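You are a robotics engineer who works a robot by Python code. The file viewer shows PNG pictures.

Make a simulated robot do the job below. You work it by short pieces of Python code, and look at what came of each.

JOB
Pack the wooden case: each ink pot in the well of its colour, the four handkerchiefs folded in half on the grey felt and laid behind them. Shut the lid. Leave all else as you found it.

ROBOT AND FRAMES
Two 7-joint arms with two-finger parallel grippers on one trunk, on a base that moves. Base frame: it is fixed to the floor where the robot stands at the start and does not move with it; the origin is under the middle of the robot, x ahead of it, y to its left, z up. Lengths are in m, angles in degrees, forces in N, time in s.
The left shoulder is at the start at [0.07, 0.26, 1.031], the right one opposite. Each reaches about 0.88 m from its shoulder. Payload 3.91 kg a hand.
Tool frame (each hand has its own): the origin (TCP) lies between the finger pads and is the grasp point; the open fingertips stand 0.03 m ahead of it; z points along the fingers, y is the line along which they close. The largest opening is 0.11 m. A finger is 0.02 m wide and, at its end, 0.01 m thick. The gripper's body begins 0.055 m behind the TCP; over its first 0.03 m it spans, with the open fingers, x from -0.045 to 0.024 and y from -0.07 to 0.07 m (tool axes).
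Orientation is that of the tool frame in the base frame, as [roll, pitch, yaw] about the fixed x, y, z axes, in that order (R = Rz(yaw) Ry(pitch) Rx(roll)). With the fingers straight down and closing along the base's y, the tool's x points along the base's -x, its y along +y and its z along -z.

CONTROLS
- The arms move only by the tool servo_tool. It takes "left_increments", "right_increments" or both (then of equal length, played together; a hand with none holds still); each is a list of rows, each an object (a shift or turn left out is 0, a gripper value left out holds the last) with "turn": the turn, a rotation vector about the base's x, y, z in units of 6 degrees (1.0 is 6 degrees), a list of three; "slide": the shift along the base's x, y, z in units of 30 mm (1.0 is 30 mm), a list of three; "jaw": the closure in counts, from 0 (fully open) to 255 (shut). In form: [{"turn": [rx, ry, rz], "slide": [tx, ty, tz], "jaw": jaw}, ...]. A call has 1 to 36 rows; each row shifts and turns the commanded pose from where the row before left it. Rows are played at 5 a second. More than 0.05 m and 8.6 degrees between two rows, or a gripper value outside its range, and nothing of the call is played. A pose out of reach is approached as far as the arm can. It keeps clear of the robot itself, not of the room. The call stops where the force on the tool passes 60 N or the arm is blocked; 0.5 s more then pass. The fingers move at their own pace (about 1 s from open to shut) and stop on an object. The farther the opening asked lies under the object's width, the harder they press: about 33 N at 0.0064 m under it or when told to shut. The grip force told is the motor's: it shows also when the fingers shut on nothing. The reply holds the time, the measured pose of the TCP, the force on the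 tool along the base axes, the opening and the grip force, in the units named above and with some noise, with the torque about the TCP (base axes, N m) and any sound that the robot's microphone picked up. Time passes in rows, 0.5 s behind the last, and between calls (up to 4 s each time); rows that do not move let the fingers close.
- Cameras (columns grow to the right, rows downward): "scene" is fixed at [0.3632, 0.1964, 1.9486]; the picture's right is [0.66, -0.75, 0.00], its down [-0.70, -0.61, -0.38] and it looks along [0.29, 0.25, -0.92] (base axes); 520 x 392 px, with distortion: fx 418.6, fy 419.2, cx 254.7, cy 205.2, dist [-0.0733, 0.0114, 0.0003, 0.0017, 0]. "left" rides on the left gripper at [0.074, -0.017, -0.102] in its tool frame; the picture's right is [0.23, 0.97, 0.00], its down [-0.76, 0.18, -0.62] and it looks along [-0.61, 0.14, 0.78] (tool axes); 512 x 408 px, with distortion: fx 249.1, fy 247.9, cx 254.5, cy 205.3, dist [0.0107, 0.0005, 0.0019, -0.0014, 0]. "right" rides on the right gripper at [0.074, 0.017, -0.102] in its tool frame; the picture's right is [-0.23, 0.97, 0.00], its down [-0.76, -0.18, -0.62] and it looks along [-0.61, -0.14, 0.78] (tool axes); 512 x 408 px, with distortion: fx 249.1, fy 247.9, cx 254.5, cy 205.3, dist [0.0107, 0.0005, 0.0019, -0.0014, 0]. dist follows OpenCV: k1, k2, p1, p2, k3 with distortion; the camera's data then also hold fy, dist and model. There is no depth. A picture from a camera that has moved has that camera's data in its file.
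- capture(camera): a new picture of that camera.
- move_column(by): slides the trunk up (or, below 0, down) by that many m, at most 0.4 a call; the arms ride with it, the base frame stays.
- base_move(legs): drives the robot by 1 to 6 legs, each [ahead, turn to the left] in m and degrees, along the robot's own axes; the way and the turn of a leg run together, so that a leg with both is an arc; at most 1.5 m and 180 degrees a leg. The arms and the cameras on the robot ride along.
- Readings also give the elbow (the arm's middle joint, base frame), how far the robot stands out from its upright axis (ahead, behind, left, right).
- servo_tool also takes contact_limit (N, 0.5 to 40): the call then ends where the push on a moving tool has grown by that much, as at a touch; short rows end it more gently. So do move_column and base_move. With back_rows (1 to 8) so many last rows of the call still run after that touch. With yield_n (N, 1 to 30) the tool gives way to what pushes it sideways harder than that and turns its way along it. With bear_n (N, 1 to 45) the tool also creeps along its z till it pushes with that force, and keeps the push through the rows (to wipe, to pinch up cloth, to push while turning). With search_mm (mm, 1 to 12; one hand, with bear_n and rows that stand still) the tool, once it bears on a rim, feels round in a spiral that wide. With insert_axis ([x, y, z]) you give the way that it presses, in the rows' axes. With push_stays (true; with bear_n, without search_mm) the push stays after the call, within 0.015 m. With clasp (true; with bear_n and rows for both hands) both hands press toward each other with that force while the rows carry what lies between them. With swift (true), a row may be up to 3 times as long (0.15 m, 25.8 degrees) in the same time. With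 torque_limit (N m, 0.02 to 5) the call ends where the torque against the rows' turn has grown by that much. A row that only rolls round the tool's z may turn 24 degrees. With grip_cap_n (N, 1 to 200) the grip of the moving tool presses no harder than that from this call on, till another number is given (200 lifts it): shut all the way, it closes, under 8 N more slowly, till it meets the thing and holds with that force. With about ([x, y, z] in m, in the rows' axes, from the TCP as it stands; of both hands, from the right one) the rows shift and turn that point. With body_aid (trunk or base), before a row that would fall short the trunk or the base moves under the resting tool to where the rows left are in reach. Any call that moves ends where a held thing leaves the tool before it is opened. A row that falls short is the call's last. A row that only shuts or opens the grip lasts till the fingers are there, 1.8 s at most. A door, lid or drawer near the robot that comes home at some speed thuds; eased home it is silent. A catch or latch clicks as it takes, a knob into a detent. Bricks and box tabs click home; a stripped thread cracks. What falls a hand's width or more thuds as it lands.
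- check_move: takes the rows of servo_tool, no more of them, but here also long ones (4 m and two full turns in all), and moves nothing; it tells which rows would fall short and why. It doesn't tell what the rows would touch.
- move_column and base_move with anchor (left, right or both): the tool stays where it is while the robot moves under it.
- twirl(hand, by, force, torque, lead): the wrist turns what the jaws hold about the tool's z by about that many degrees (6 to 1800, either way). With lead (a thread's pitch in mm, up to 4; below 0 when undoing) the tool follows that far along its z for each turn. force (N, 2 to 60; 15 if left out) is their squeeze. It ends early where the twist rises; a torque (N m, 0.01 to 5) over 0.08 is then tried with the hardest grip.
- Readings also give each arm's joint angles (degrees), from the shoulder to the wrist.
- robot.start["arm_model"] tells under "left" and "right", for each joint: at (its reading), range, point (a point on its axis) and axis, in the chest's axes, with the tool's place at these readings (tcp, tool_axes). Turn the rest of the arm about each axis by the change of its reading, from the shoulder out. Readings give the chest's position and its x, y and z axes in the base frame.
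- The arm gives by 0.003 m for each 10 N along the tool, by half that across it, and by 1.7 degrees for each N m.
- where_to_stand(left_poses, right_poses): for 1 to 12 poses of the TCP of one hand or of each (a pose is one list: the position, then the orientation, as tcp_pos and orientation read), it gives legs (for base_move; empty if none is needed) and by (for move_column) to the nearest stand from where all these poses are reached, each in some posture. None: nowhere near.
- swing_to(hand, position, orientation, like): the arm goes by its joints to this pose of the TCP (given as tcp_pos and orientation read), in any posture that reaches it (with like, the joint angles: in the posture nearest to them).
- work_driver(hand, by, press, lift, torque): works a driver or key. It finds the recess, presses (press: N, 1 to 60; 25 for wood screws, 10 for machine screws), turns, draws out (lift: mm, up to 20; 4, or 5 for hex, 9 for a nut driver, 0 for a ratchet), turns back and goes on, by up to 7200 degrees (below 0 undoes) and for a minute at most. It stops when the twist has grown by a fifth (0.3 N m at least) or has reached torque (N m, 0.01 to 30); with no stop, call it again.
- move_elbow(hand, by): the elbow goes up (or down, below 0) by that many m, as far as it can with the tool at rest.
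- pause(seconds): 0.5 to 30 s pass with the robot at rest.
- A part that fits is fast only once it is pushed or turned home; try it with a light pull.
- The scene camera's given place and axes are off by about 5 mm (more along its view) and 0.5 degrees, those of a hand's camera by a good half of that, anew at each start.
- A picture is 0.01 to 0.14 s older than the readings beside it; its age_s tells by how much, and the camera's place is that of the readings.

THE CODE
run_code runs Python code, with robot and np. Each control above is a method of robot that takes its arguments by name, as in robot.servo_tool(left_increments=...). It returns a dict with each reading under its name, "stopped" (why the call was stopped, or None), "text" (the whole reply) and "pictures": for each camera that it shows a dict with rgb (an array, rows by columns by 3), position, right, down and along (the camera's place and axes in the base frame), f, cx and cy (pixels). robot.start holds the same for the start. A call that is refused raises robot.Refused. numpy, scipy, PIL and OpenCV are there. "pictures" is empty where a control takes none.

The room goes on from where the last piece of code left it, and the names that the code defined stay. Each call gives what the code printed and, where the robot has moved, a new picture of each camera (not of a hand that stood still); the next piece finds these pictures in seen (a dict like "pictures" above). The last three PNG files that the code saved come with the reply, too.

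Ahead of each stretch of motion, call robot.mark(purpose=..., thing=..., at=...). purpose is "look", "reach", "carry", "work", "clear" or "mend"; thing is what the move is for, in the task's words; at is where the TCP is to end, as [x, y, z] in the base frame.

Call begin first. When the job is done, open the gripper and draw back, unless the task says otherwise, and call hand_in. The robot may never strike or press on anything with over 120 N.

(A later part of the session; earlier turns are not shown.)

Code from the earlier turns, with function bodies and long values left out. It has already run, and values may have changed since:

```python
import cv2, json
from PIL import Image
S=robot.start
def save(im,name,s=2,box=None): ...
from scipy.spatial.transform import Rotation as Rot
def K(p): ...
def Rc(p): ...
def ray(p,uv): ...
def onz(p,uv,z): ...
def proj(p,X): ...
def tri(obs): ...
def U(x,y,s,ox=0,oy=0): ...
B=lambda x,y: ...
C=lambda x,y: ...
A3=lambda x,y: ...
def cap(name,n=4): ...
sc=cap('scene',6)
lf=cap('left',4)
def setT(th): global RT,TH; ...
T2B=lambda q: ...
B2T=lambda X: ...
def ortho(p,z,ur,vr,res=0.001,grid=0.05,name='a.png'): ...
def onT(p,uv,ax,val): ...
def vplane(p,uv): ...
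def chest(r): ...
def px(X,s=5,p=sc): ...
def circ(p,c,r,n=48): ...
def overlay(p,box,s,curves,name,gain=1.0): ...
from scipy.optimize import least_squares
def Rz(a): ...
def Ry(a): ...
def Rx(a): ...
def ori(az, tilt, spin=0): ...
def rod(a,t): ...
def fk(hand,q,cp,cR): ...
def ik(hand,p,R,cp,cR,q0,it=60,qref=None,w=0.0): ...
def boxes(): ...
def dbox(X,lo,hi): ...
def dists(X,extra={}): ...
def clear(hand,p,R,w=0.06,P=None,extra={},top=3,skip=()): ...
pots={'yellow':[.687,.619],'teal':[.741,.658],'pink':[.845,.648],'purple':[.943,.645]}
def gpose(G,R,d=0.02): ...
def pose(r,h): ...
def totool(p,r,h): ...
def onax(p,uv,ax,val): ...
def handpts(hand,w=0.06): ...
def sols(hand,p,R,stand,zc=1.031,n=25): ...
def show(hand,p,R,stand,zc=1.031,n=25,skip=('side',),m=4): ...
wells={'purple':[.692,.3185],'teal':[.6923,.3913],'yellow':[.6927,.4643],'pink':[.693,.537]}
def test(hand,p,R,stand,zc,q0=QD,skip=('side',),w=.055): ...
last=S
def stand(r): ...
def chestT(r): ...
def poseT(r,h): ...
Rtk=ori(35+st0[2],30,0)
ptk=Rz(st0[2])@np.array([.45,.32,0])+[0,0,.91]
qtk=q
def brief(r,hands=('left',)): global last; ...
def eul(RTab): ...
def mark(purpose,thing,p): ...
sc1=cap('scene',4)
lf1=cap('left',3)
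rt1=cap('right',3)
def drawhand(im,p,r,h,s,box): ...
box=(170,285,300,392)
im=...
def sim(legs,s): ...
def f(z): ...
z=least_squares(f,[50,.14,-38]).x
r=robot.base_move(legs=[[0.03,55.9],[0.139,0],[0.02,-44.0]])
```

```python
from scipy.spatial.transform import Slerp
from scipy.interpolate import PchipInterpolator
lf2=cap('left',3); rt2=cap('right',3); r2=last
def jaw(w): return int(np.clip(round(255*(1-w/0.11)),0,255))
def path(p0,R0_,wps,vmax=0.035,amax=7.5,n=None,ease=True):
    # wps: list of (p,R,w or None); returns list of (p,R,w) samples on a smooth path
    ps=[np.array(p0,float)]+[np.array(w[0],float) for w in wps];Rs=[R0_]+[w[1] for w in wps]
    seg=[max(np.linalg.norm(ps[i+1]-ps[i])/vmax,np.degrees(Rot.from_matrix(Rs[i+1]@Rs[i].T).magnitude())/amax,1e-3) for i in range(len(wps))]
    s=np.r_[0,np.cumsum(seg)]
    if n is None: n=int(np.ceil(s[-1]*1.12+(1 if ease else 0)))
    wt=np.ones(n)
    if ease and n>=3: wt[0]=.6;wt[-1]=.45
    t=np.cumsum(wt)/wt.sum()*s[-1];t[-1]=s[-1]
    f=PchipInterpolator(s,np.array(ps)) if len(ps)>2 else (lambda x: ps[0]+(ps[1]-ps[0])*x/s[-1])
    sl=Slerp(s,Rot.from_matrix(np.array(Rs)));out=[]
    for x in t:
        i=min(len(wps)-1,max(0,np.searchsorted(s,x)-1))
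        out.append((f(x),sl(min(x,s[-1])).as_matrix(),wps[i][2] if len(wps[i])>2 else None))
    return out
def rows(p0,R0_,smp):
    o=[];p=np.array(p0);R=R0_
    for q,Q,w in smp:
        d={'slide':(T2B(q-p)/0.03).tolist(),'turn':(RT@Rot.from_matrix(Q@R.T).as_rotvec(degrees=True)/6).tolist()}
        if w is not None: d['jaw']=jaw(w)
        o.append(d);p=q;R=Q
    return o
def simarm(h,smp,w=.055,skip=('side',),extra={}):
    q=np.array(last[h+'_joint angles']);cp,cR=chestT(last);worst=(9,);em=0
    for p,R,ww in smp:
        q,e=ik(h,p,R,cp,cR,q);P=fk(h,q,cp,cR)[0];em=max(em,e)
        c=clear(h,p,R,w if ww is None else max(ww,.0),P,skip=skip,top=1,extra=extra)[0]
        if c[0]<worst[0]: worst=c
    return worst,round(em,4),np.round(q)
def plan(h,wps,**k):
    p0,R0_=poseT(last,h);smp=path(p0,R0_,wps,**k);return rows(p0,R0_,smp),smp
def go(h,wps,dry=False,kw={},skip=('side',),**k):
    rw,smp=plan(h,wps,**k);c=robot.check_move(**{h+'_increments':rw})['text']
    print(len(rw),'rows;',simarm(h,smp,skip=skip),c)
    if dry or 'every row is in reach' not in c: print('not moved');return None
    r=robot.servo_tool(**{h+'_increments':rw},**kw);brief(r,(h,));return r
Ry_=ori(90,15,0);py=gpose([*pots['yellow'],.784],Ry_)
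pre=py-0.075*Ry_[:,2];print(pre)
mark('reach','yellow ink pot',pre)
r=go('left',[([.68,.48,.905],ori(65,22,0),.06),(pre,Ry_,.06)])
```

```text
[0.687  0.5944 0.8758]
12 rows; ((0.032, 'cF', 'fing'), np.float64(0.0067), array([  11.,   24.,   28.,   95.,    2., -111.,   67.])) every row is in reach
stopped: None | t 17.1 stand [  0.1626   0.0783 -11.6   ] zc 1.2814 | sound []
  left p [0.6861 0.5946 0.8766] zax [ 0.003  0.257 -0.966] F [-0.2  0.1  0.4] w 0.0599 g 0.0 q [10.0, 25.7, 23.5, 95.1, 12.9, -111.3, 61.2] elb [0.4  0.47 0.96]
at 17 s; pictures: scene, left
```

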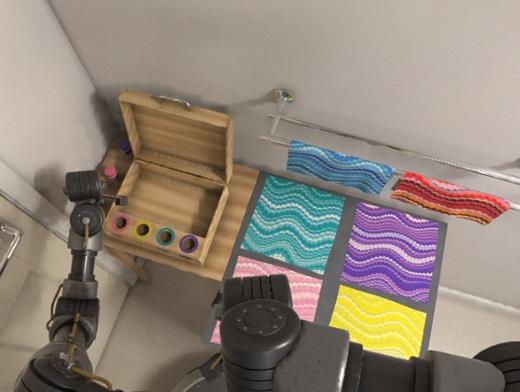

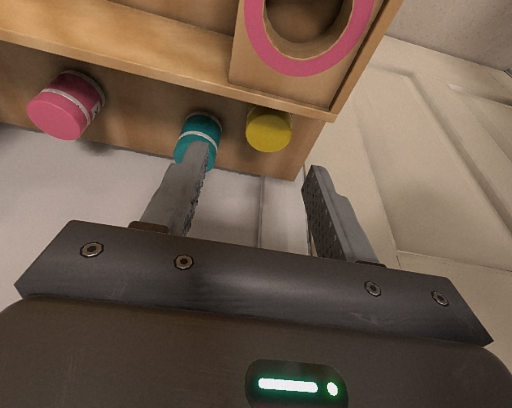

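```python
lf3=cap('left',4); r3=last
save(np.clip(lf3['rgb']*1.3,0,255).astype(np.uint8),'a.png',4,(0,0,400,230))
save(np.clip(lf2['rgb']*1.3,0,255).astype(np.uint8),'b.png',4,(130,0,512,270))
```

```text
at 17 s; pictures: a.png, b.png
```

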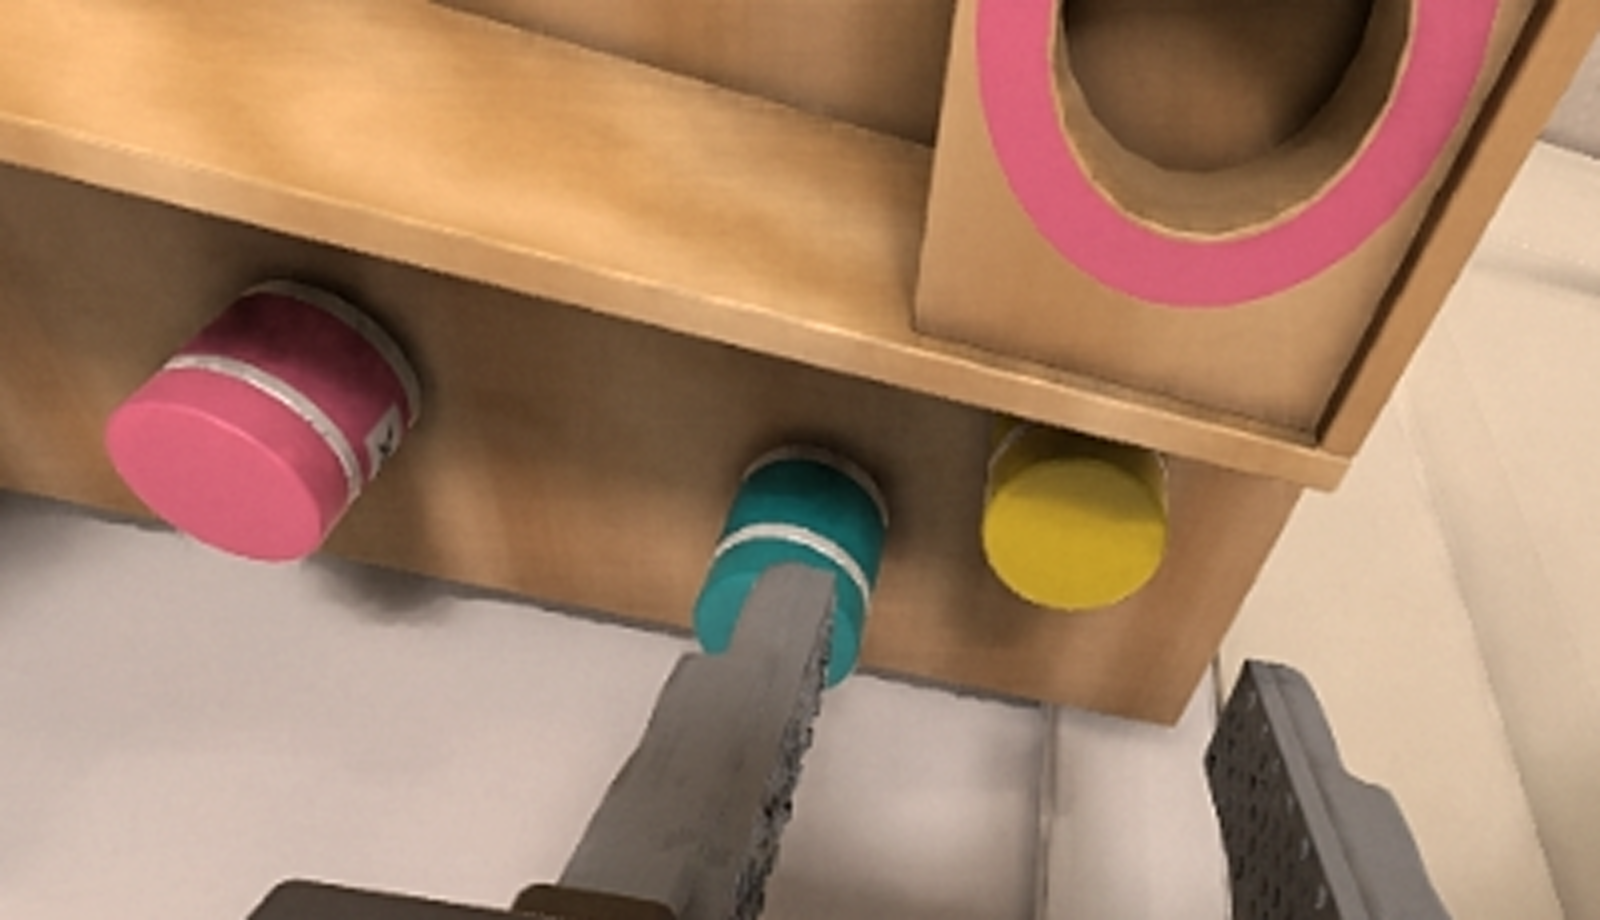

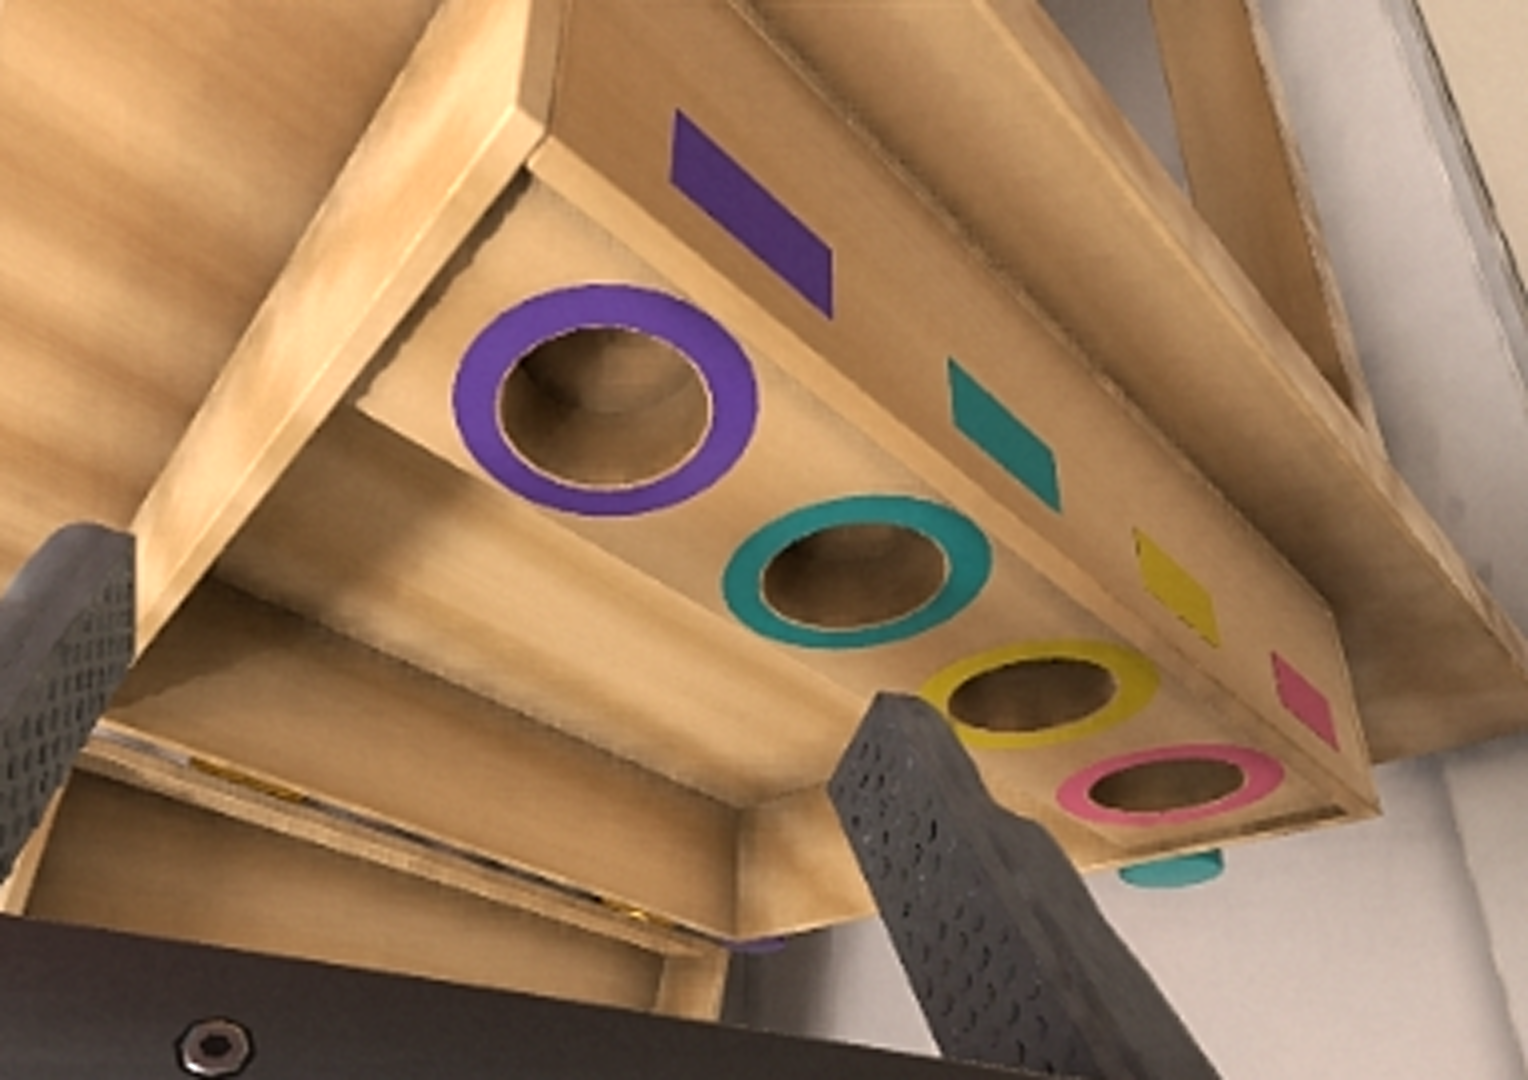

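```python
from scipy.ndimage import map_coordinates
CAL={'left':np.zeros(6),'right':np.zeros(6),'scene':np.zeros(6)}
def corr(p,c):
    q=dict(p);R=Rc(p);R2=R@Rot.from_rotvec(c[:3]).as_matrix()
    q['position']=np.array(p['position'])+R@c[3:];q['right'],q['down'],q['along']=R2.T;return q
def fproj(p,XT):
    X=np.atleast_2d(XT)@RT.T;c=(X-p['position'])@Rc(p);x=c[:,0]/c[:,2];y=c[:,1]/c[:,2];k1,k2,p1,p2,k3=p['dist'];r2=x*x+y*y;f=1+k1*r2+k2*r2*r2
    return np.stack([p['f']*(x*f+2*p1*x*y+p2*(r2+2*x*x))+p['cx'],p['fy']*(y*f+p1*(r2+2*y*y)+2*p2*x*y)+p['cy']],1)
def back(p,uv,z):
    n=cv2.undistortPoints(np.array(uv,float).reshape(-1,1,2),K(p),np.array(p['dist'],float)).reshape(-1,2)
    d=(np.c_[n,np.ones(len(n))]@Rc(p).T)@RT;o=B2T(p['position']);return o+d*((z-o[2])/d[:,2])[:,None]
def hsvmask(im,col):
    h=cv2.cvtColor(im,cv2.COLOR_RGB2HSV).astype(int);H,Sx,V=h[...,0],h[...,1],h[...,2]
    return {'purple':(H>118)&(H<150)&(Sx>70),'teal':(H>75)&(H<100)&(Sx>70),'yellow':(H>21)&(H<34)&(Sx>150),'pink':((H>160)|(H<3))&(Sx>80)}[col]
def ringpts(p,col,c,s=4,rad=0.04):
    im=cv2.resize(p['rgb'],None,fx=s,fy=s,interpolation=cv2.INTER_CUBIC);m=hsvmask(im,col).astype(np.uint8)
    cs,_=cv2.findContours(m,cv2.RETR_EXTERNAL,cv2.CHAIN_APPROX_NONE)
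    uv=np.vstack([k.reshape(-1,2) for k in cs if len(k)>40]);uv=(uv+.5)/s-.5
    uv=uv[(uv[:,1]>1)&(uv[:,0]>1)&(uv[:,0]<p['rgb'].shape[1]-2)]
    X=back(p,uv,c[2]);d=np.linalg.norm(X[:,:2]-c[:2],axis=1);return uv[(d<rad)]
def edge(p,c,r,col_in=None,angs=None,span=2.5):
    a=np.linspace(0,2*np.pi,60,endpoint=False) if angs is None else np.radians(angs)
    f=lambda rr:fproj(p,np.c_[c[0]+rr*np.cos(a),c[1]+rr*np.sin(a),np.full(len(a),c[2])])
    u=f(r);tg=fproj(p,np.c_[c[0]+r*np.cos(a+.01),c[1]+r*np.sin(a+.01),np.full(len(a),c[2])])-u;n=np.c_[tg[:,1],-tg[:,0]];n/=np.linalg.norm(n,axis=1)[:,None]
    lab=cv2.cvtColor(p['rgb'],cv2.COLOR_RGB2LAB).astype(float);t=np.arange(-span,span+.01,.1);out=[]
    for ui,ni in zip(u,n):
        if not(3<ui[0]<lab.shape[1]-4 and 3<ui[1]<lab.shape[0]-4): continue
        q=ui+t[:,None]*ni;pr=np.stack([map_coordinates(lab[...,k],[q[:,1],q[:,0]],order=1) for k in range(3)],1)*[.4,1,1]
        g=np.linalg.norm(np.diff(pr,axis=0),axis=1);g=np.maximum(g-0.4*g.max(),0)
        out.append(ui+ni*np.sum(g*(t[1:]-.05))/max(g.sum(),1e-9))
    return np.array(out)
def fitc(X):
    f=lambda x:np.linalg.norm(X[:,:2]-x[:2],axis=1)-x[2]
    return least_squares(f,[*X[:,:2].mean(0),.025],loss='cauchy',f_scale=.0005).x
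obs=[]
for nm,p,cam,cols in (('lf',lf,'left',['purple','teal','pink']),('lf2',lf2,'left',['purple','teal','yellow','pink']),('lf3',lf3,'left',['pink']),('sc',sc1,'scene',['purple','teal','yellow','pink'])):
    for col in cols:
        c=np.array([*wells[col],.811]);uv=ringpts(p,col,c,rad=.036);X=back(p,uv,.811)
        x=fitc(X);uv=edge(p,np.array([x[0],x[1],.811]),x[2],span=2 if cam=='left' else 1.5);x=fitc(back(p,uv,.811));print(nm,col,x,len(uv));obs.append((p,cam,col,uv))
```

```text
lf purple [0.6932 0.3178 0.0278] 60
lf teal [0.6935 0.3909 0.0281] 60
lf pink [0.6943 0.5371 0.0281] 60
lf2 purple [0.6939 0.3289 0.0296] 60
lf2 teal [0.6941 0.4061 0.0297] 60
lf2 yellow [0.6944 0.4776 0.0241] 60
lf2 pink [0.6947 0.5599 0.0296] 60
lf3 pink [0.6796 0.5324 0.0209] 33
sc purple [0.6918 0.3193 0.0264] 60
sc teal [0.6921 0.3913 0.0268] 60
sc yellow [0.6921 0.4629 0.0282] 60
sc pink [0.6923 0.5342 0.0273] 60
at 17 s; pictures: none, as the robot has not moved
```

```python
D3=lambda x,y:U(x,y,4);D2=lambda x,y:U(x,y,4,130,0)
cols4=['purple','teal','yellow','pink']
pobs={'FR_top':[(lf,'left',C(161,433)),(lf2,'left',D2(519,107)),(sc1,'scene',B(843,1140))],
'FL_top':[(lf,'left',C(1028,303)),(lf2,'left',D2(1381,813)),(lf3,'left',D3(1336,491)),(sc1,'scene',B(247,950))],
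'FL_bot':[(lf,'left',C(935,226)),(lf2,'left',D2(1330,605))],
'table_FL':[(lf,'left',C(1318,95)),(lf3,'left',D3(1176,725)),(sc1,'scene',B(55,968))],
'plate_BR':[(lf,'left',C(218,551)),(lf2,'left',D2(357,403))],
'lab_p1':[(lf,'left',C(231,408)),(lf2,'left',D2(671,183))],'lab_p2':[(lf,'left',C(326,372)),(lf2,'left',D2(832,252))],
'lab_t1':[(lf,'left',C(418,379)),(lf2,'left',D2(951,422))],'lab_t2':[(lf,'left',C(513,342)),(lf2,'left',D2(1055,455))],
'pinkBL':[(lf,'left',C(22,484)),(sc,'scene',A3(717,767))],'tealFL':[(lf,'left',C(47,520)),(sc,'scene',A3(722,744)),(lf1,'left',(265,161))],
'tableFR':[(lf,'left',C(8,312)),(sc,'scene',B(967,1270))]}
names=list(pobs);X0=np.array([B2T(tri([(p,uv) for p,c,uv in pobs[k]])[0]) for k in names])
def unpack(x): return {'left':x[:6],'scene':x[6:12]},x[12:17],x[17],x[18:].reshape(-1,3)
def wc(w,i): return np.array([w[0]+i*w[2],w[1]+i*w[3],w[4]])
def resid(x):
    cal,w,rr,X=unpack(x);r=[cal['left'][:3]/.005,cal['left'][3:]/.003,cal['scene'][:3]/.009,cal['scene'][3:]/[.005,.005,.01]]
    for p,cam,col,uv in obs:
        q=corr(p,cal[cam]);c=wc(w,cols4.index(col));Y=back(q,uv,c[2]);d=Y-c;d/=np.linalg.norm(d,axis=1)[:,None]
        e=np.linalg.norm(fproj(q,c+d*rr)-uv,axis=1)*np.sign(np.linalg.norm(Y-c,axis=1)-rr);r.append(e/1.0)
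    for k,Xk in zip(names,X):
        for p,cam,uv in pobs[k]: r.append((fproj(corr(p,cal[cam]),Xk)[0]-uv)/.6)
    return np.concatenate(r)
x=np.r_[np.zeros(12),.693,.318,0,.072,.818,.027,X0.ravel()]
for it in range(4):
    sol=least_squares(resid,x,loss='cauchy',f_scale=1.5,x_scale=1e-3);x=sol.x;cal,w,rr,X=unpack(x)
    obs=[(p,cam,col,edge(corr(p,cal[cam]),wc(w,cols4.index(col)),rr,span=(6 if it==0 else 3) if p is lf3 else 1.6)) for p,cam,col,uv in obs]
    print(sol.cost,cal,w,rr)
for k,Xk in zip(names,X): print(k,Xk,[np.round(fproj(corr(p,cal[cam]),Xk)[0]-uv,1) for p,cam,uv in pobs[k]])
CAL.update(cal)
for p,cam,col,uv in obs: print(cam,col,fitc(back(corr(p,cal[cam]),uv,w[4])),wc(w,cols4.index(col)))
```

```text
249.72268351102304 {'left': array([-0.0006,  0.0014,  0.0042, -0.002 ,  0.0045,  0.0018]), 'scene': array([-0.0041, -0.0054,  0.0055, -0.0037,  0.0012,  0.0313])} [0.6825 0.3189 0.0005 0.0683 0.8331] 0.026032884599778247
72.81654827241775 {'left': array([-0.0016,  0.0025,  0.0016, -0.003 ,  0.0047,  0.0011]), 'scene': array([-0.0041, -0.0065,  0.0042, -0.0019,  0.0009,  0.031 ])} [0.6831 0.3183 0.0003 0.0684 0.8332] 0.026268276964167166
50.95375787135461 {'left': array([-0.0018,  0.0026,  0.0012, -0.0034,  0.0049,  0.0005]), 'scene': array([-0.0041, -0.0063,  0.004 , -0.0016,  0.0009,  0.0296])} [0.6832 0.3179 0.0002 0.0685 0.8333] 0.026323876395222646
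51.037324913957754 {'left': array([-0.0022,  0.0027,  0.0009, -0.004 ,  0.005 , -0.0002]), 'scene': array([-0.0038, -0.0058,  0.0037, -0.0012,  0.0009,  0.0269])} [0.6832 0.3173 0.0002 0.0686 0.8335] 0.02638964064742732
FR_top [0.6486 0.2743 0.8373] [array([0.1, 0.2]), array([-0. , -0.1]), array([-1.6, -0.1])]
FL_top [0.6528 0.5708 0.8334] [array([1. , 0.2]), array([-2.5, -0.4]), array([  0.3, -10.1]), array([-0.6, -0.6])]
FL_bot [0.6512 0.5724 0.7652] [array([-0.1, -2.3]), array([-0.1,  0.2])]
table_FL [0.6284 0.695  0.7656] [array([0.1, 0.1]), array([ 0.2, -2.7]), array([-1.2, -0.5])]
plate_BR [0.7064 0.2815 0.837 ] [array([ 0. , -0.5]), array([-0.1,  0.1])]
lab_p1 [0.6484 0.2997 0.8282] [array([0.1, 0.2]), array([ 0. , -0.1])]
lab_p2 [0.6483 0.335  0.8128] [array([-0. , -0.1]), array([-0.,  0.])]
lab_t1 [0.649 0.368 0.827] [array([0. , 0.1]), array([ 0., -0.])]
lab_t2 [0.6487 0.4042 0.8124] [array([0., 0.]), array([ 0., -0.])]
pinkBL [0.7087 0.1841 0.7685] [array([0., 0.]), array([0., 0.])]
tealFL [0.7333 0.1866 0.7652] [array([-0. , -0.2]), array([ 0.2, -0.2]), array([0.1, 0.1])]
tableFR [0.6239 0.2091 0.7674] [array([-0.1, -0.1]), array([-0. , -0.2])]
left purple [0.683  0.3169 0.0263] [0.6832 0.3173 0.8335]
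left teal [0.6832 0.3857 0.0265] [0.6834 0.3859 0.8335]
left pink [0.684  0.5235 0.0265] [0.6838 0.5231 0.8335]
left purple [0.6832 0.3174 0.0263] [0.6832 0.3173 0.8335]
left teal [0.6834 0.3859 0.0264] [0.6834 0.3859 0.8335]
left yellow [0.6837 0.4546 0.0266] [0.6836 0.4545 0.8335]
left pink [0.6839 0.523  0.0264] [0.6838 0.5231 0.8335]
left pink [0.6832 0.5235 0.0262] [0.6838 0.5231 0.8335]
scene purple [0.6833 0.3173 0.026 ] [0.6832 0.3173 0.8335]
scene teal [0.6834 0.3859 0.0264] [0.6834 0.3859 0.8335]
scene yellow [0.6835 0.4546 0.0272] [0.6836 0.4545 0.8335]
scene pink [0.684  0.5232 0.0269] [0.6838 0.5231 0.8335]
at 17 s; pictures: none, as the robot has not moved
```

```python
overlay(lf3,(200,0,400,150),6,[obs[7][3],fproj(corr(lf3,cal['left']),X[1])],'a.png')
print(B2T(lf3['position']),B2T(lf2['position']))
for z in (.811,.82,.825,.83):
    o=back(lf3,[D3(*a) for a in [(977,30),(995,140),(1050,240),(1130,293),(1210,307),(1300,282),(1400,200),(1470,90)]],z)
    i=back(lf3,[D3(*a) for a in [(1050,40),(1070,150),(1130,215),(1210,240),(1290,220),(1370,130),(1410,40)]],z)
    print(z,fitc(o),fitc(i),back(lf3,[D3(1336,491),D3(1318,443),D3(916,327)],z+.004),back(lf2,[D2(1381,813)],z+.004),back(lf,[C(1028,303)],z+.004))
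for nm,p,r in (('lf',lf,S),('lf2',lf2,r2),('lf3',lf3,r3)):
    t,R=poseT(r,'left');wd=r['left_width']/2
    print(nm,np.round(fproj(p,np.array([t+R@[xx,yy,.03] for yy in(-wd,wd) for xx in (.01,-.01)])),1).tolist())
print([np.round(A3(*a),1) for a in [(490,400),(492,490),(1052,520),(1012,592)]],[np.round(D3(*a),1) for a in [(833,573),(1249,660),(1205,760)]])
```

```text
[0.7038 0.4974 0.9568] [0.5721 0.2388 0.9614]
0.811 [0.6795 0.5323 0.0296] [0.6796 0.5321 0.0209] [[0.6412 0.5813 0.815 ]
 [0.6478 0.5742 0.815 ]
 [0.7108 0.572  0.815 ]] [[0.6559 0.6059 0.815 ]] [[0.6578 0.583  0.815 ]]
0.82 [0.681  0.5301 0.0278] [0.6811 0.53   0.0197] [[0.6452 0.576  0.824 ]
 [0.6514 0.5694 0.824 ]
 [0.7103 0.5673 0.824 ]] [[0.6508 0.5834 0.824 ]] [[0.652  0.5767 0.824 ]]
0.825 [0.6818 0.5289 0.0267] [0.6819 0.5288 0.0189] [[0.6474 0.573  0.829 ]
 [0.6533 0.5666 0.829 ]
 [0.7101 0.5647 0.829 ]] [[0.6479 0.5708 0.829 ]] [[0.6488 0.5733 0.829 ]]
0.83 [0.6826 0.5277 0.0257] [0.6827 0.5276 0.0182] [[0.6496 0.5701 0.834 ]
 [0.6553 0.5639 0.834 ]
 [0.7098 0.562  0.834 ]] [[0.6451 0.5583 0.834 ]] [[0.6455 0.5698 0.834 ]]
lf [[160.2, 130.5], [160.2, 162.0], [345.3, 170.3], [331.7, 195.9]]
lf2 [[160.6, 130.8], [160.7, 162.4], [346.1, 170.4], [332.4, 196.0]]
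lf3 [[207.6, 140.9], [204.0, 170.8], [308.0, 162.2], [297.0, 188.9]]
[array([163., 133.]), array([163.7, 163. ]), array([350.3, 173. ]), array([337., 197.])] [array([207.9, 142.9]), array([311.9, 164.6]), array([300.9, 189.6])]
at 17 s; pictures: a.png
```

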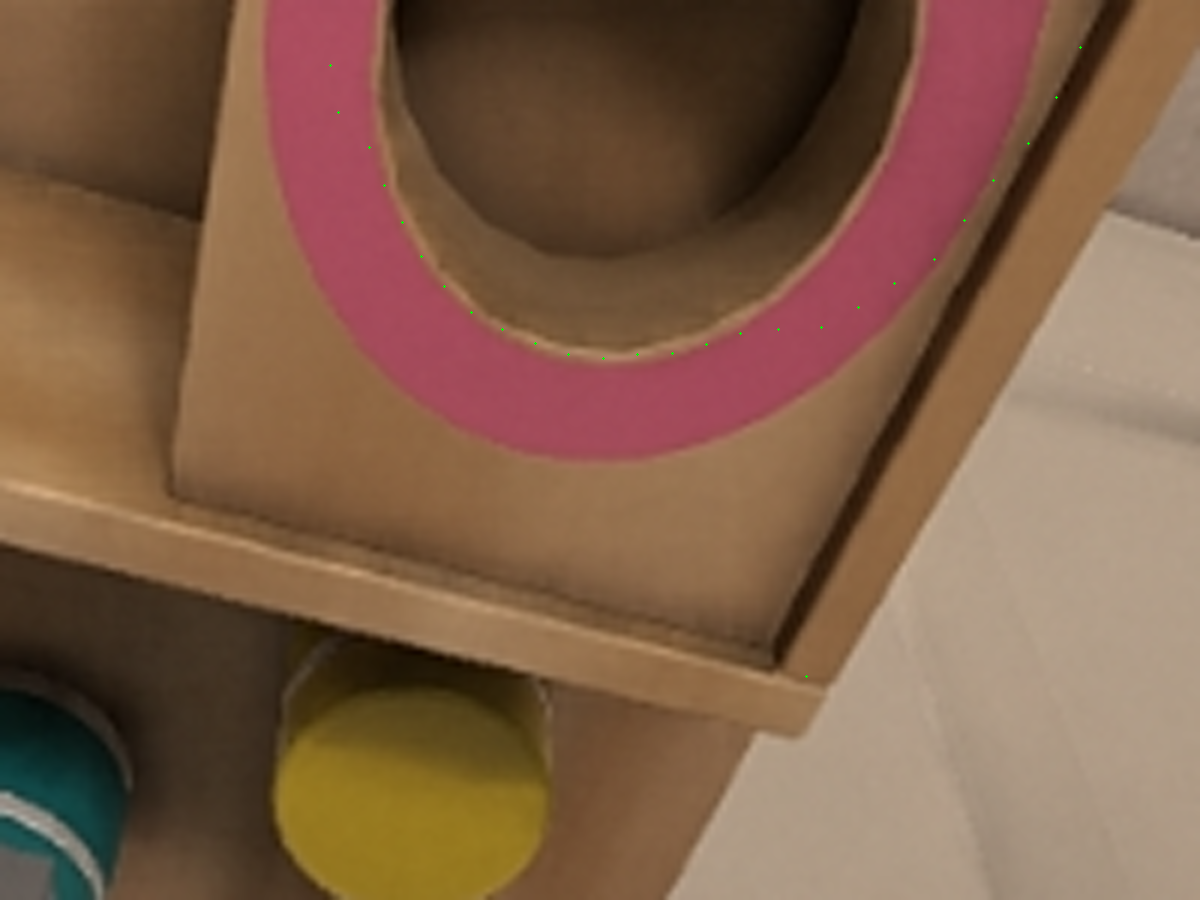

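```python
obs[7]=(lf3,'left','pink',edge(lf3,np.array([.6818,.5289,.825]),.0267,span=2))
tipobs=[(lf,S,-1,.01,A3(490,400)),(lf,S,-1,-.01,A3(492,490)),(lf,S,1,.01,A3(1052,520)),(lf,S,1,-.01,A3(1012,592)),(lf3,r3,1,.01,D3(1249,660)),(lf3,r3,1,-.01,D3(1205,760)),(lf3,r3,-1,.01,D3(836,573))]
pobs['p_yellow']=[(lf,'left',C(1076,326)),(sc1,'scene',B(224,891)),(lf3,'left',D3(1075,533))]
pobs['p_pink']=[(lf,'left',C(1044,608)),(sc1,'scene',B(302,605)),(lf3,'left',D3(213,480))]
pobs['p_teal']=[(lf,'left',C(1140,426)),(sc1,'scene',B(200,776)),(lf2,'left',D2(1171,874)),(lf3,'left',D3(776,630))]
names=list(pobs);X0=np.array([B2T(tri([(p,uv) for p,c,uv in pobs[k]])[0]) for k in names])
def shift(p,b):
    q=dict(p);R=Rot.from_rotvec([0,0,b[2]]).as_matrix();q['position']=R@p['position']+[b[0],b[1],0]
    for k in('right','down','along'): q[k]=R@p[k]
    return q
def cam_(p,cam,cal,b):
    q=corr(p,cal[cam]);return shift(q,b) if (p is lf or p is lf1) else q
def unpack(x): return {'left':x[:6],'scene':x[6:12]},x[12:17],x[17],x[18:21],x[21:24],x[24:].reshape(-1,3)
def resid(x):
    cal,w,rr,b,tp,X=unpack(x);r=[cal['left'][:3]/.005,cal['left'][3:]/.003,cal['scene'][:3]/.009,cal['scene'][3:]/[.005,.005,.01],b/[.002,.002,.003],tp/[.001,.001,.002]]
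    for p,cam,col,uv in obs:
        q=cam_(p,cam,cal,b);c=wc(w,cols4.index(col));Y=back(q,uv,c[2]);d=Y-c;d/=np.linalg.norm(d,axis=1)[:,None]
        e=np.linalg.norm(fproj(q,c+d*rr)-uv,axis=1)*np.sign(np.linalg.norm(Y-c,axis=1)-rr);r.append(e/1.0)
    for k,Xk in zip(names,X):
        for p,cam,uv in pobs[k]: r.append((fproj(cam_(p,cam,cal,b),Xk)[0]-uv)/.7)
    for p,rd,s,xx,uv in tipobs:
        t,R=poseT(rd,'left');r.append((fproj(corr(p,cal['left']),t+R@[xx+np.sign(xx)*tp[0],s*(rd['left_width']/2+tp[1]),.03+tp[2]])[0]-uv)/.8)
    return np.concatenate(r)
x=np.r_[np.zeros(12),.686,.318,0,.070,.825,.027,np.zeros(6),X0.ravel()]
for it in range(2):
    sol=least_squares(resid,x,loss='soft_l1',f_scale=1.5,x_scale=1e-3);x=sol.x;cal,w,rr,b,tp,X=unpack(x)
    obs=[(p,cam,col,edge(cam_(p,cam,cal,b),wc(w,cols4.index(col)),rr,span=2.5 if p is lf3 else 1.6)) for p,cam,col,uv in obs]
    print(sol.cost,cal,w,rr,b,tp)
for k,Xk in zip(names,X): print(k,Xk,[np.round(fproj(cam_(p,cam,cal,b),Xk)[0]-uv,1).tolist() for p,cam,uv in pobs[k]])
CAL.update(cal)
for p,cam,col,uv in obs: print(cam,col,fitc(back(cam_(p,cam,cal,b),uv,w[4])),wc(w,cols4.index(col)))
print(np.round(resid(x)[-14:],1))
```

```text
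29.79996729704878 {'left': array([-0.0039,  0.0001,  0.0006, -0.0022, -0.0013, -0.0005]), 'scene': array([-0.0039, -0.004 ,  0.0036, -0.0007,  0.0016,  0.0121])} [0.6832 0.3184 0.0003 0.07   0.825 ] 0.02695741266625876 [ 0.0001  0.0009 -0.0003] [-0.0004  0.0007 -0.0003]
31.47540403559674 {'left': array([-0.0042,  0.0002,  0.0005, -0.0022, -0.0014, -0.0005]), 'scene': array([-0.0038, -0.0041,  0.0034, -0.0007,  0.0015,  0.0121])} [0.6833 0.3184 0.0003 0.07   0.825 ] 0.026956650199587283 [ 0.      0.0009 -0.0002] [-0.0004  0.0007 -0.0003]
FR_top [0.6485 0.2748 0.8275] [[-0.0, -0.0], [-0.1, -0.1], [-1.4, -0.1]]
FL_top [0.6495 0.573  0.8281] [[0.2, -0.1], [0.2, 0.4], [-0.1, -0.3], [-0.1, 0.2]]
FL_bot [0.6511 0.5771 0.7569] [[-0.3, -1.7], [-0.3, 0.6]]
table_FL [0.626  0.6986 0.7588] [[-0.5, -0.1], [-0.1, 0.4], [-0.5, 0.0]]
plate_BR [0.708  0.2821 0.8275] [[0.0, -0.4], [-0.1, 0.1]]
lab_p1 [0.6481 0.3008 0.8186] [[0.0, 0.0], [0.0, -0.0]]
lab_p2 [0.6479 0.3368 0.8033] [[-0.1, -0.3], [-0.1, 0.1]]
lab_t1 [0.6486 0.3705 0.818 ] [[0.0, 0.0], [0.0, -0.0]]
lab_t2 [0.6482 0.4072 0.8033] [[-0.0, -0.0], [-0.0, 0.0]]
pinkBL [0.7096 0.1827 0.7586] [[-0.0, -0.0], [-0.0, -0.0]]
tealFL [0.7326 0.1868 0.7591] [[-0.1, 0.1], [-0.5, -0.1], [-0.1, -0.1]]
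tableFR [0.6232 0.2084 0.7572] [[-0.1, -0.1], [-0.1, -0.3]]
p_yellow [0.6795 0.6096 0.8022] [[-0.5, -0.1], [-0.1, 0.2], [-0.1, 0.3]]
p_pink [0.836  0.6396 0.8025] [[0.3, 1.3], [-0.1, -0.5], [0.3, -0.3]]
p_teal [0.7323 0.647  0.8047] [[0.3, 1.3], [0.0, -0.3], [-0.5, -0.8], [0.6, 0.1]]
left purple [0.6832 0.3184 0.0267] [0.6833 0.3184 0.825 ]
left teal [0.6834 0.3884 0.027 ] [0.6836 0.3885 0.825 ]
left pink [0.6842 0.5284 0.027 ] [0.6842 0.5285 0.825 ]
left purple [0.6833 0.3184 0.0269] [0.6833 0.3184 0.825 ]
left teal [0.6836 0.3884 0.027 ] [0.6836 0.3885 0.825 ]
left yellow [0.684  0.4587 0.0271] [0.6839 0.4585 0.825 ]
left pink [0.6844 0.5286 0.027 ] [0.6842 0.5285 0.825 ]
left pink [0.6842 0.5285 0.027 ] [0.6842 0.5285 0.825 ]
scene purple [0.6834 0.3186 0.0265] [0.6833 0.3184 0.825 ]
scene teal [0.6835 0.3886 0.027 ] [0.6836 0.3885 0.825 ]
scene yellow [0.6837 0.4585 0.0277] [0.6839 0.4585 0.825 ]
scene pink [0.6842 0.5285 0.0274] [0.6842 0.5285 0.825 ]
[-0.3 -0.2 -1.2 -0.2 -1.1 -0.4 -1.1 -0.1  0.6  0.1  0.8  0.4  1.8  0.4]
at 17 s; pictures: none, as the robot has not moved
```

```python
def cc(p,cam): return corr(p,CAL[cam])
L3=cc(lf3,'left');L2=cc(lf2,'left');L0=cc(lf,'left');SC=cc(sc1,'scene');SC0=cc(sc,'scene')
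wells={k:wc(w,i)[:2] for i,k in enumerate(cols4)};ZW=.825;ZT=.758
print('hole',fitc(back(L3,[D3(*a) for a in [(1056,40),(1074,145),(1132,210),(1210,234),(1288,215),(1366,128),(1408,40)]],ZW)))
for z in (.80,.803,.806): print('floor',z,fitc(back(L3,[D3(*a) for a in [(1063,20),(1080,100),(1130,153),(1200,172),(1270,158),(1335,100),(1368,20)]],z)))
for k in ('yellow','pink','teal'):
    c=X[names.index('p_'+k)].copy();c[2]=.803;c[:2]=back(L3,[pobs['p_'+k][-1][2]],.803)[0,:2]
    if k!='teal':
        uv=edge(L3,c,.0175,span=2.5);f_=fitc(back(L3,uv,.803));print(k,f_);pots[k]=f_[:2]
pots['teal']=np.array([.7325,.6475]);pots['purple']=back(SC,[B(384,446)],.803)[0,:2];print(pots)
cs=[]
for k in ('yellow','pink','teal'): cs+=[circ(L3,[*pots[k],.803],.0172),circ(L3,[*pots[k],.758],.0172)]
overlay(L3,(0,50,330,190),4,cs,'a.png',1.3)
print('hinge',onT(SC,B(447,535),2,0.828),onT(SC,B(1003,690),2,0.828))
print('back in',onT(L2,D2(740,935),1,.567),onT(L2,D2(740,806),1,.567))
print('lid top rim',onT(SC,B(353,172),1,0.573),onT(SC,B(1000,345),1,0.275))
print('lid top back',onT(SC,B(397,115),1,0.573),onT(SC,B(1038,275),1,0.275))
print('plate back',back(L3,[D3(916,327),D3(950,30)],ZW))
o1,d1=vplane(SC,A3(230,165));o2,d2=vplane(L0,A3(1400,885));s_=np.linalg.solve(np.c_[d1,-d2],o2-o1);print('corner',o1+d1*s_[0])
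print('table edge',back(L3,[D3(0,492),D3(620,622),D3(1176,725)],ZT))
print('arch',onT(L3,D3(1048,800),0,.66),onT(L3,D3(1048,800),1,.71),onT(L3,D3(1222,700),1,.71))
zr=onT(SC,A3(852,287),0,1.015)[2];print('rail',zr,onT(SC,A3(815,412),2,zr),onT(SC,A3(785,410),2,zr))
ortho(SC0,ZT,(0.40,1.05),(-0.45,0.75),0.001,name='b.png');
```

```text
hole [0.6841 0.5283 0.0184]
floor 0.8 [0.683  0.5303 0.0191]
floor 0.803 [0.6834 0.5297 0.0187]
floor 0.806 [0.6839 0.529  0.0184]
yellow [0.6796 0.6099 0.0171]
pink [0.8359 0.6409 0.0173]
{'yellow': array([0.6796, 0.6099]), 'teal': array([0.7325, 0.6475]), 'pink': array([0.8359, 0.6409]), 'purple': array([0.9324, 0.6365])}
hinge [0.8828 0.5706 0.828 ] [0.884  0.2736 0.828 ]
back in [0.8778 0.567  0.8271] [0.8794 0.567  0.7623]
lid top rim [0.9379 0.573  1.0557] [0.932  0.275  1.0616]
lid top back [0.9771 0.573  1.0461] [0.9783 0.275  1.0468]
plate back [[0.7125 0.5664 0.825 ]
 [0.7133 0.5338 0.825 ]]
corner [1.012  0.7196]
table edge [[0.9279 0.6999 0.758 ]
 [0.7825 0.7021 0.758 ]
 [0.6258 0.6988 0.758 ]]
arch [0.66   0.711  0.7846] [0.6602 0.71   0.7854] [0.6055 0.71   0.7321]
rail 1.1288120583874632 [0.8973 0.1516 1.1288] [0.8923 0.1735 1.1288]
at 17 s; pictures: a.png, b.png
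```

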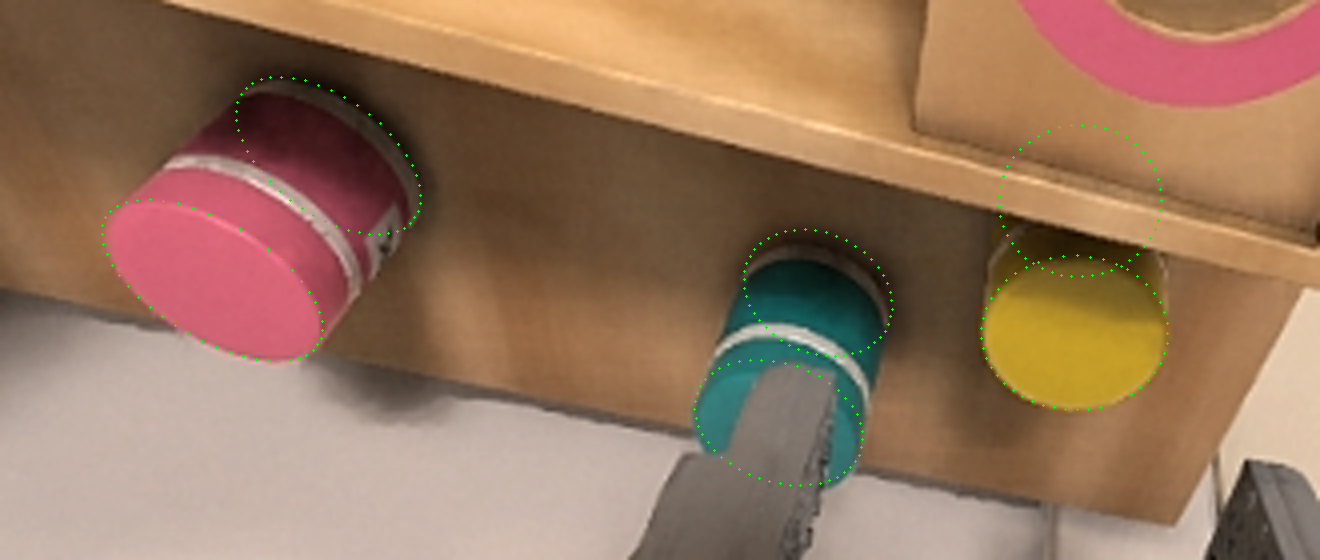

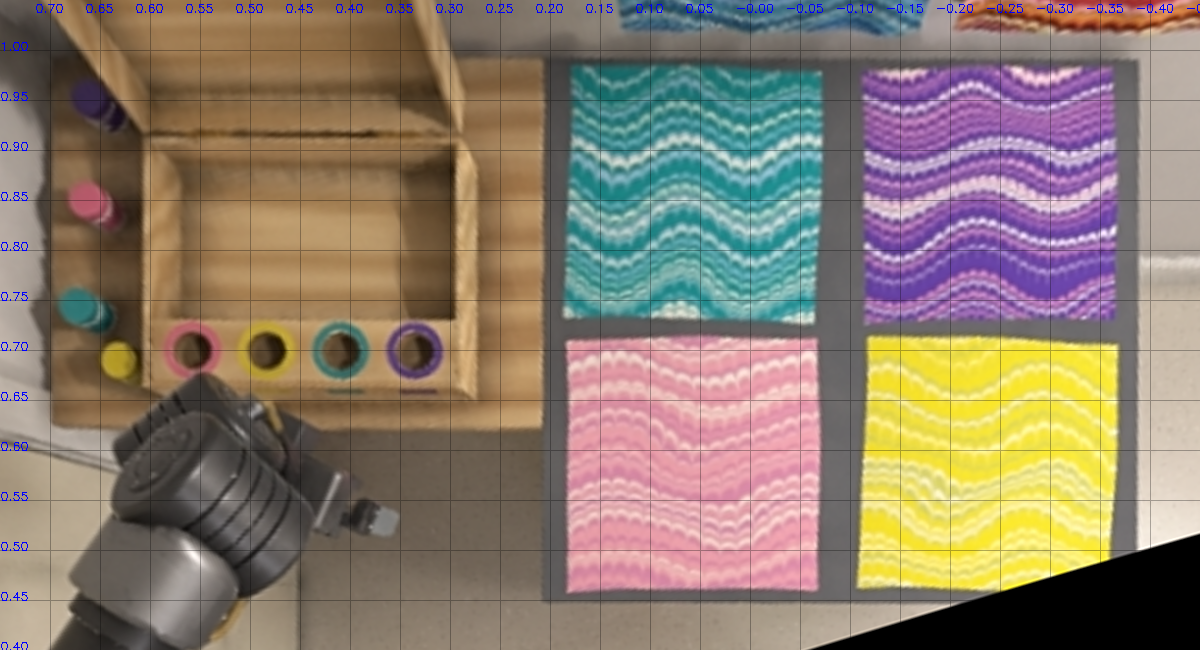

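```python
def boxes():
    return {'lwall':([-2,.718,0],[2,2,3]),'arch':([.6,.703,0],[.66,2,3]),'dhandle':([.39,.64,.99],[.56,2,1.06]),'bwall':([1.01,-3,0],[2,2,3]),
    'felt':([.45,-.39,.70],[.995,.207,.758]),'side':([.623,.2,.70],[.995,.70,.758]),
    'cF':([.648,.275,.758],[.712,.573,.826]),'cL':([.648,.567,.758],[.885,.573,.828]),'cR':([.648,.275,.758],[.885,.281,.828]),'cB':([.878,.275,.758],[.885,.573,.828]),
    'rail':([.878,-.5,1.01],[1.03,.18,1.155])}
LIDA=102;HU,HZ=.885,.828
def dists(X,extra={}):
    o={k:dbox(X,*v) for k,v in {**boxes(),**extra}.items()}
    if LIDA is not None:
        a=np.radians(LIDA);e1=np.array([-np.cos(a),0,np.sin(a)]);e2=np.array([np.sin(a),0,np.cos(a)])
        Y=X-[HU,0,HZ];L=np.stack([Y@e1,Y[:,1],Y@e2],1)
        o['lid']=np.minimum.reduce([dbox(L,[0,.275,.04],[.237,.573,.046]),dbox(L,[0,.275,0],[.237,.281,.046]),dbox(L,[0,.567,0],[.237,.573,.046]),dbox(L,[.231,.275,0],[.237,.573,.046]),dbox(L,[0,.275,0],[.006,.573,.046])])
    return o
def handpts(hand,w=0.06):
    o=[];hw=max(.055,w/2+.016)
    for x in np.linspace(-.025,.024,4):
        for y in np.linspace(-hw,hw,8):
            for z in (-.055,-.08,-.105): o.append(('body',[x,y,z],0))
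    for y in (-.016,0,.016):
        for z in (-.06,-.085,-.11): o.append(('bump',[-.045,y,z],0))
    for s in (-1,1):
        for z in np.linspace(-.055,.03,9):
            for x in (-.01,.01):
                for t in (0,.01 if z>0.005 else .014): o.append(('fing',[x*(1 if z>0 else 1.2),s*(w/2+t),z],0))
    sg=-1 if hand=='left' else 1
    o+=[('cam',[.082,sg*.019,-.112],.022),('cam',[.05,sg*.01,-.12],.015)]
    o+=[('wr',[0,0,z],.045) for z in (-.135,-.16)]+[('wr',[0,0,-.19],.06)]
    return np.array([a[0] for a in o]),np.array([a[1] for a in o]),np.array([a[2] for a in o])
ZG=.797
def grab(h,wps,cap_n=15,**k):
    rw,smp=plan(h,wps,**k);c=robot.check_move(**{h+'_increments':rw})['text'];print(len(rw),simarm(h,smp),c)
    assert 'every row is in reach' in c
    rw=rw+[{'slide':[0,0,0]},{'jaw':255}]
    r=robot.servo_tool(**{h+'_increments':rw},grip_cap_n=cap_n);brief(r,(h,));return r
py=gpose([*pots['yellow'],ZG],Ry_)
mark('reach','yellow ink pot',py)
r=grab('left',[(py-0.035*Ry_[:,2],Ry_,.052),(py,Ry_,.052)],vmax=.02)
```

```text
5 ((0.015, 'cL', 'fing'), np.float64(0.0001), array([   8.,   23.,   25.,   88.,   13., -101.,   60.])) every row is in reach
stopped: None | t 19.9 stand [  0.1626   0.0783 -11.6   ] zc 1.2814 | sound []
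  left p [0.6801 0.604  0.8157] zax [-0.007  0.257 -0.966] F [0.  0.  1.4] w 0.0332 g 12.4 q [8.3, 23.1, 24.7, 87.3, 13.4, -101.3, 59.9] elb [0.39 0.46 0.95]
at 20 s; pictures: scene, left
```

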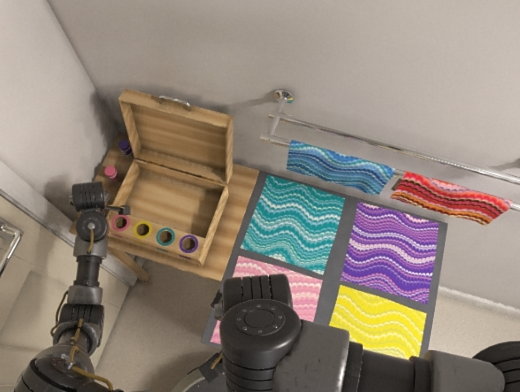

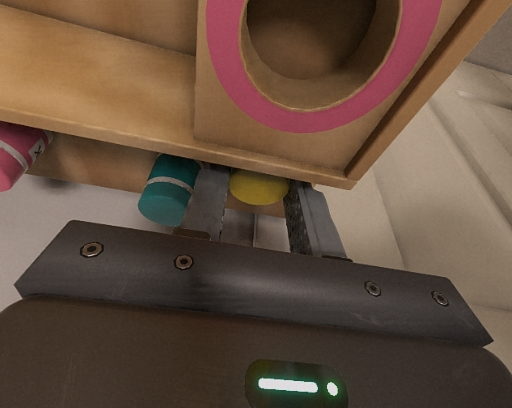

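```python
def inhand(k):
    p,R=poseT(last,'left');g=R.T@(np.array([*pots[k],.803])-p);g[1]=0;up=R.T@np.array([0,0,1.]);return g,up
def potpose(top,R,g): return np.array(top)-R@g
g,up=inhand('yellow');print(g,up)
p0,Rg=poseT(last,'left')
Rw=Rz(-70)@Rg
ph=potpose([*wells['yellow'],.882],Rw,g)
mark('carry','yellow ink pot',ph)
r=go('left',[(p0+[0,0.002,.045],Rg),(p0+[0,-.005,.085],Rz(-12)@Rg),(potpose([.684,.52,.893],Rz(-48)@Rg,g),Rz(-48)@Rg),(ph,Rw)],vmax=.03)
```

```text
[-0.0024  0.      0.0138] [-0.2571  0.0067 -0.9664]
14 rows; ((0.02, 'cL', 'fing'), np.float64(0.0021), array([  10.,    6.,   30.,  116.,   -1., -112.,    2.])) left hand would fall short: row 10, 11, 12, 13, 14 (row 10: the arm would meet the robot's body; short by 0.003 m and 1.0 degrees; another posture of the arm reaches the last pose; with body_aid the robot looks for a place from which the rows are in reach)
not moved
at 20 s; pictures: scene
```

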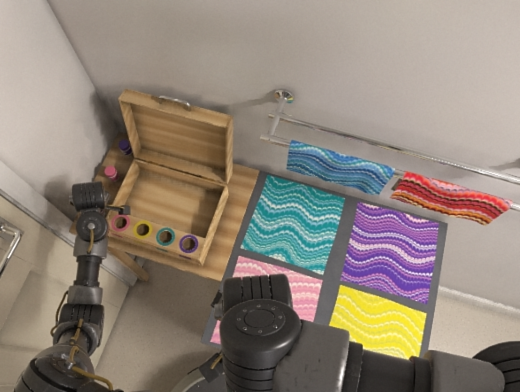

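```python
for yaw in (0,-20,-35,-50,-90,-110):
    Rw=Rz(yaw)@Rg;ph=potpose([*wells['yellow'],.880],Rw,g)
    print(yaw);go('left',[(p0+[0,0.002,.045],Rg),(p0+[0,-.005,.08],Rz(yaw*.15)@Rg),(potpose([.684,.52,.886],Rz(yaw*.7)@Rg,g),Rz(yaw*.7)@Rg),(ph,Rw)],vmax=.03,dry=True)
```

```text
0
10 rows; ((0.02, 'cL', 'fing'), np.float64(0.0376), array([   8.,   14.,   18.,  108.,   -9., -113.,   89.])) left hand would fall short: row 5, 6, 7, 8, 9, 10 (row 5: joint 6 at its end (1 is at the shoulder); short by 0.014 m and 0.0 degrees; another posture of the arm reaches the last pose; with body_aid the robot looks for a place from which the rows are in reach)
not moved
-20
10 rows; ((0.02, 'cL', 'fing'), np.float64(0.021), array([   6.,   19.,   11.,  112.,    7., -113.,   62.])) left hand would fall short: row 6, 7, 8, 9 (row 6: joint 6 at its end (1 is at the shoulder); short by 0.02 m and 2.0 degrees; another posture of the arm reaches the last pose; with body_aid the robot looks for a place from which the rows are in reach)
not moved
-35
10 rows; ((0.02, 'cL', 'fing'), np.float64(0.0104), array([   7.,   14.,   18.,  113.,    0., -113.,   48.])) left hand would fall short: row 8 (row 8: joint 6 at its end (1 is at the shoulder); short by 0.02 m and 3.0 degrees; another posture of the arm reaches the last pose; with body_aid the robot looks for a place from which the rows are in reach)
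not moved
-50
11 rows; ((0.02, 'cL', 'fing'), np.float64(0.0034), array([   7.,   11.,   22.,  115.,    0., -113.,   29.])) every row is in reach
not moved
-90
17 rows; ((0.02, 'cL', 'fing'), np.float64(0.0001), array([  14.,   -0.,   41.,  115.,   -6., -113.,  -24.])) left hand would fall short: row 11, 12, 13, 14, 15, 16, 17 (row 11: the arm would meet the robot's body; short by 0.013 m and 6.0 degrees; another posture of the arm reaches the last pose; with body_aid the robot looks for a place from which the rows are in reach)
not moved
-110
20 rows; ((0.02, 'cL', 'fing'), np.float64(0.0096), array([  16.,   -1.,   43.,  113.,    0., -113.,  -51.])) left hand would fall short: row 10, 11, 12, 13, 14, 15, 16, 17, 18, 19, 20 (row 10: the arm would meet the robot's body; short by 0.009 m and 6.0 degrees; another posture of the arm reaches the last pose; with body_aid the robot looks for a place from which the rows are in reach)
not moved
at 20 s; pictures: scene
```

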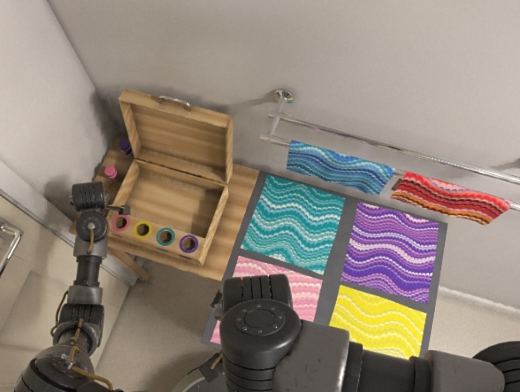

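```python
yaw=-50;Rw=Rz(yaw)@Rg;ph=potpose([*wells['yellow'],.880],Rw,g)
mark('carry','yellow ink pot',ph)
r=go('left',[(p0+[0,0.002,.045],Rg),(p0+[0,-.005,.08],Rz(yaw*.15)@Rg),(potpose([.684,.52,.886],Rz(yaw*.7)@Rg,g),Rz(yaw*.7)@Rg),(ph,Rw)],vmax=.03)
def look_pot(k,name='a.png'):
    Lx=cc(cap('left',3),'left');p,R=poseT(last,'left');top=p+R@g;u_=R@up;bot=top-.045*u_
    print('pred top',top,'bot',bot,'well',wells[k])
    overlay(Lx,(170,70,370,240),6,[circ(Lx,top,.0172),circ(Lx,bot,.0172),circ(Lx,[*wells[k],ZW],.027),circ(Lx,[*wells[k],ZW],.0184)],name,1.3);return Lx
Lx=look_pot('yellow')
```

```text
11 rows; ((0.02, 'cL', 'fing'), np.float64(0.0034), array([   7.,   11.,   22.,  115.,    0., -113.,   29.])) every row is in reach
stopped: None | t 22.6 stand [  0.1626   0.0783 -11.6   ] zc 1.2809 | sound []
  left p [0.679  0.4545 0.8926] zax [ 0.201  0.173 -0.964] F [ 0.2  0.  -0.2] w 0.0332 g 12.7 q [7.2, 11.4, 21.6, 115.4, 0.4, -112.9, 28.8] elb [0.37 0.39 0.92]
pred top [0.6835 0.4584 0.8799] bot [0.6839 0.4586 0.835 ] well [0.6839 0.4585]
at 23 s; pictures: scene, left, a.png
```

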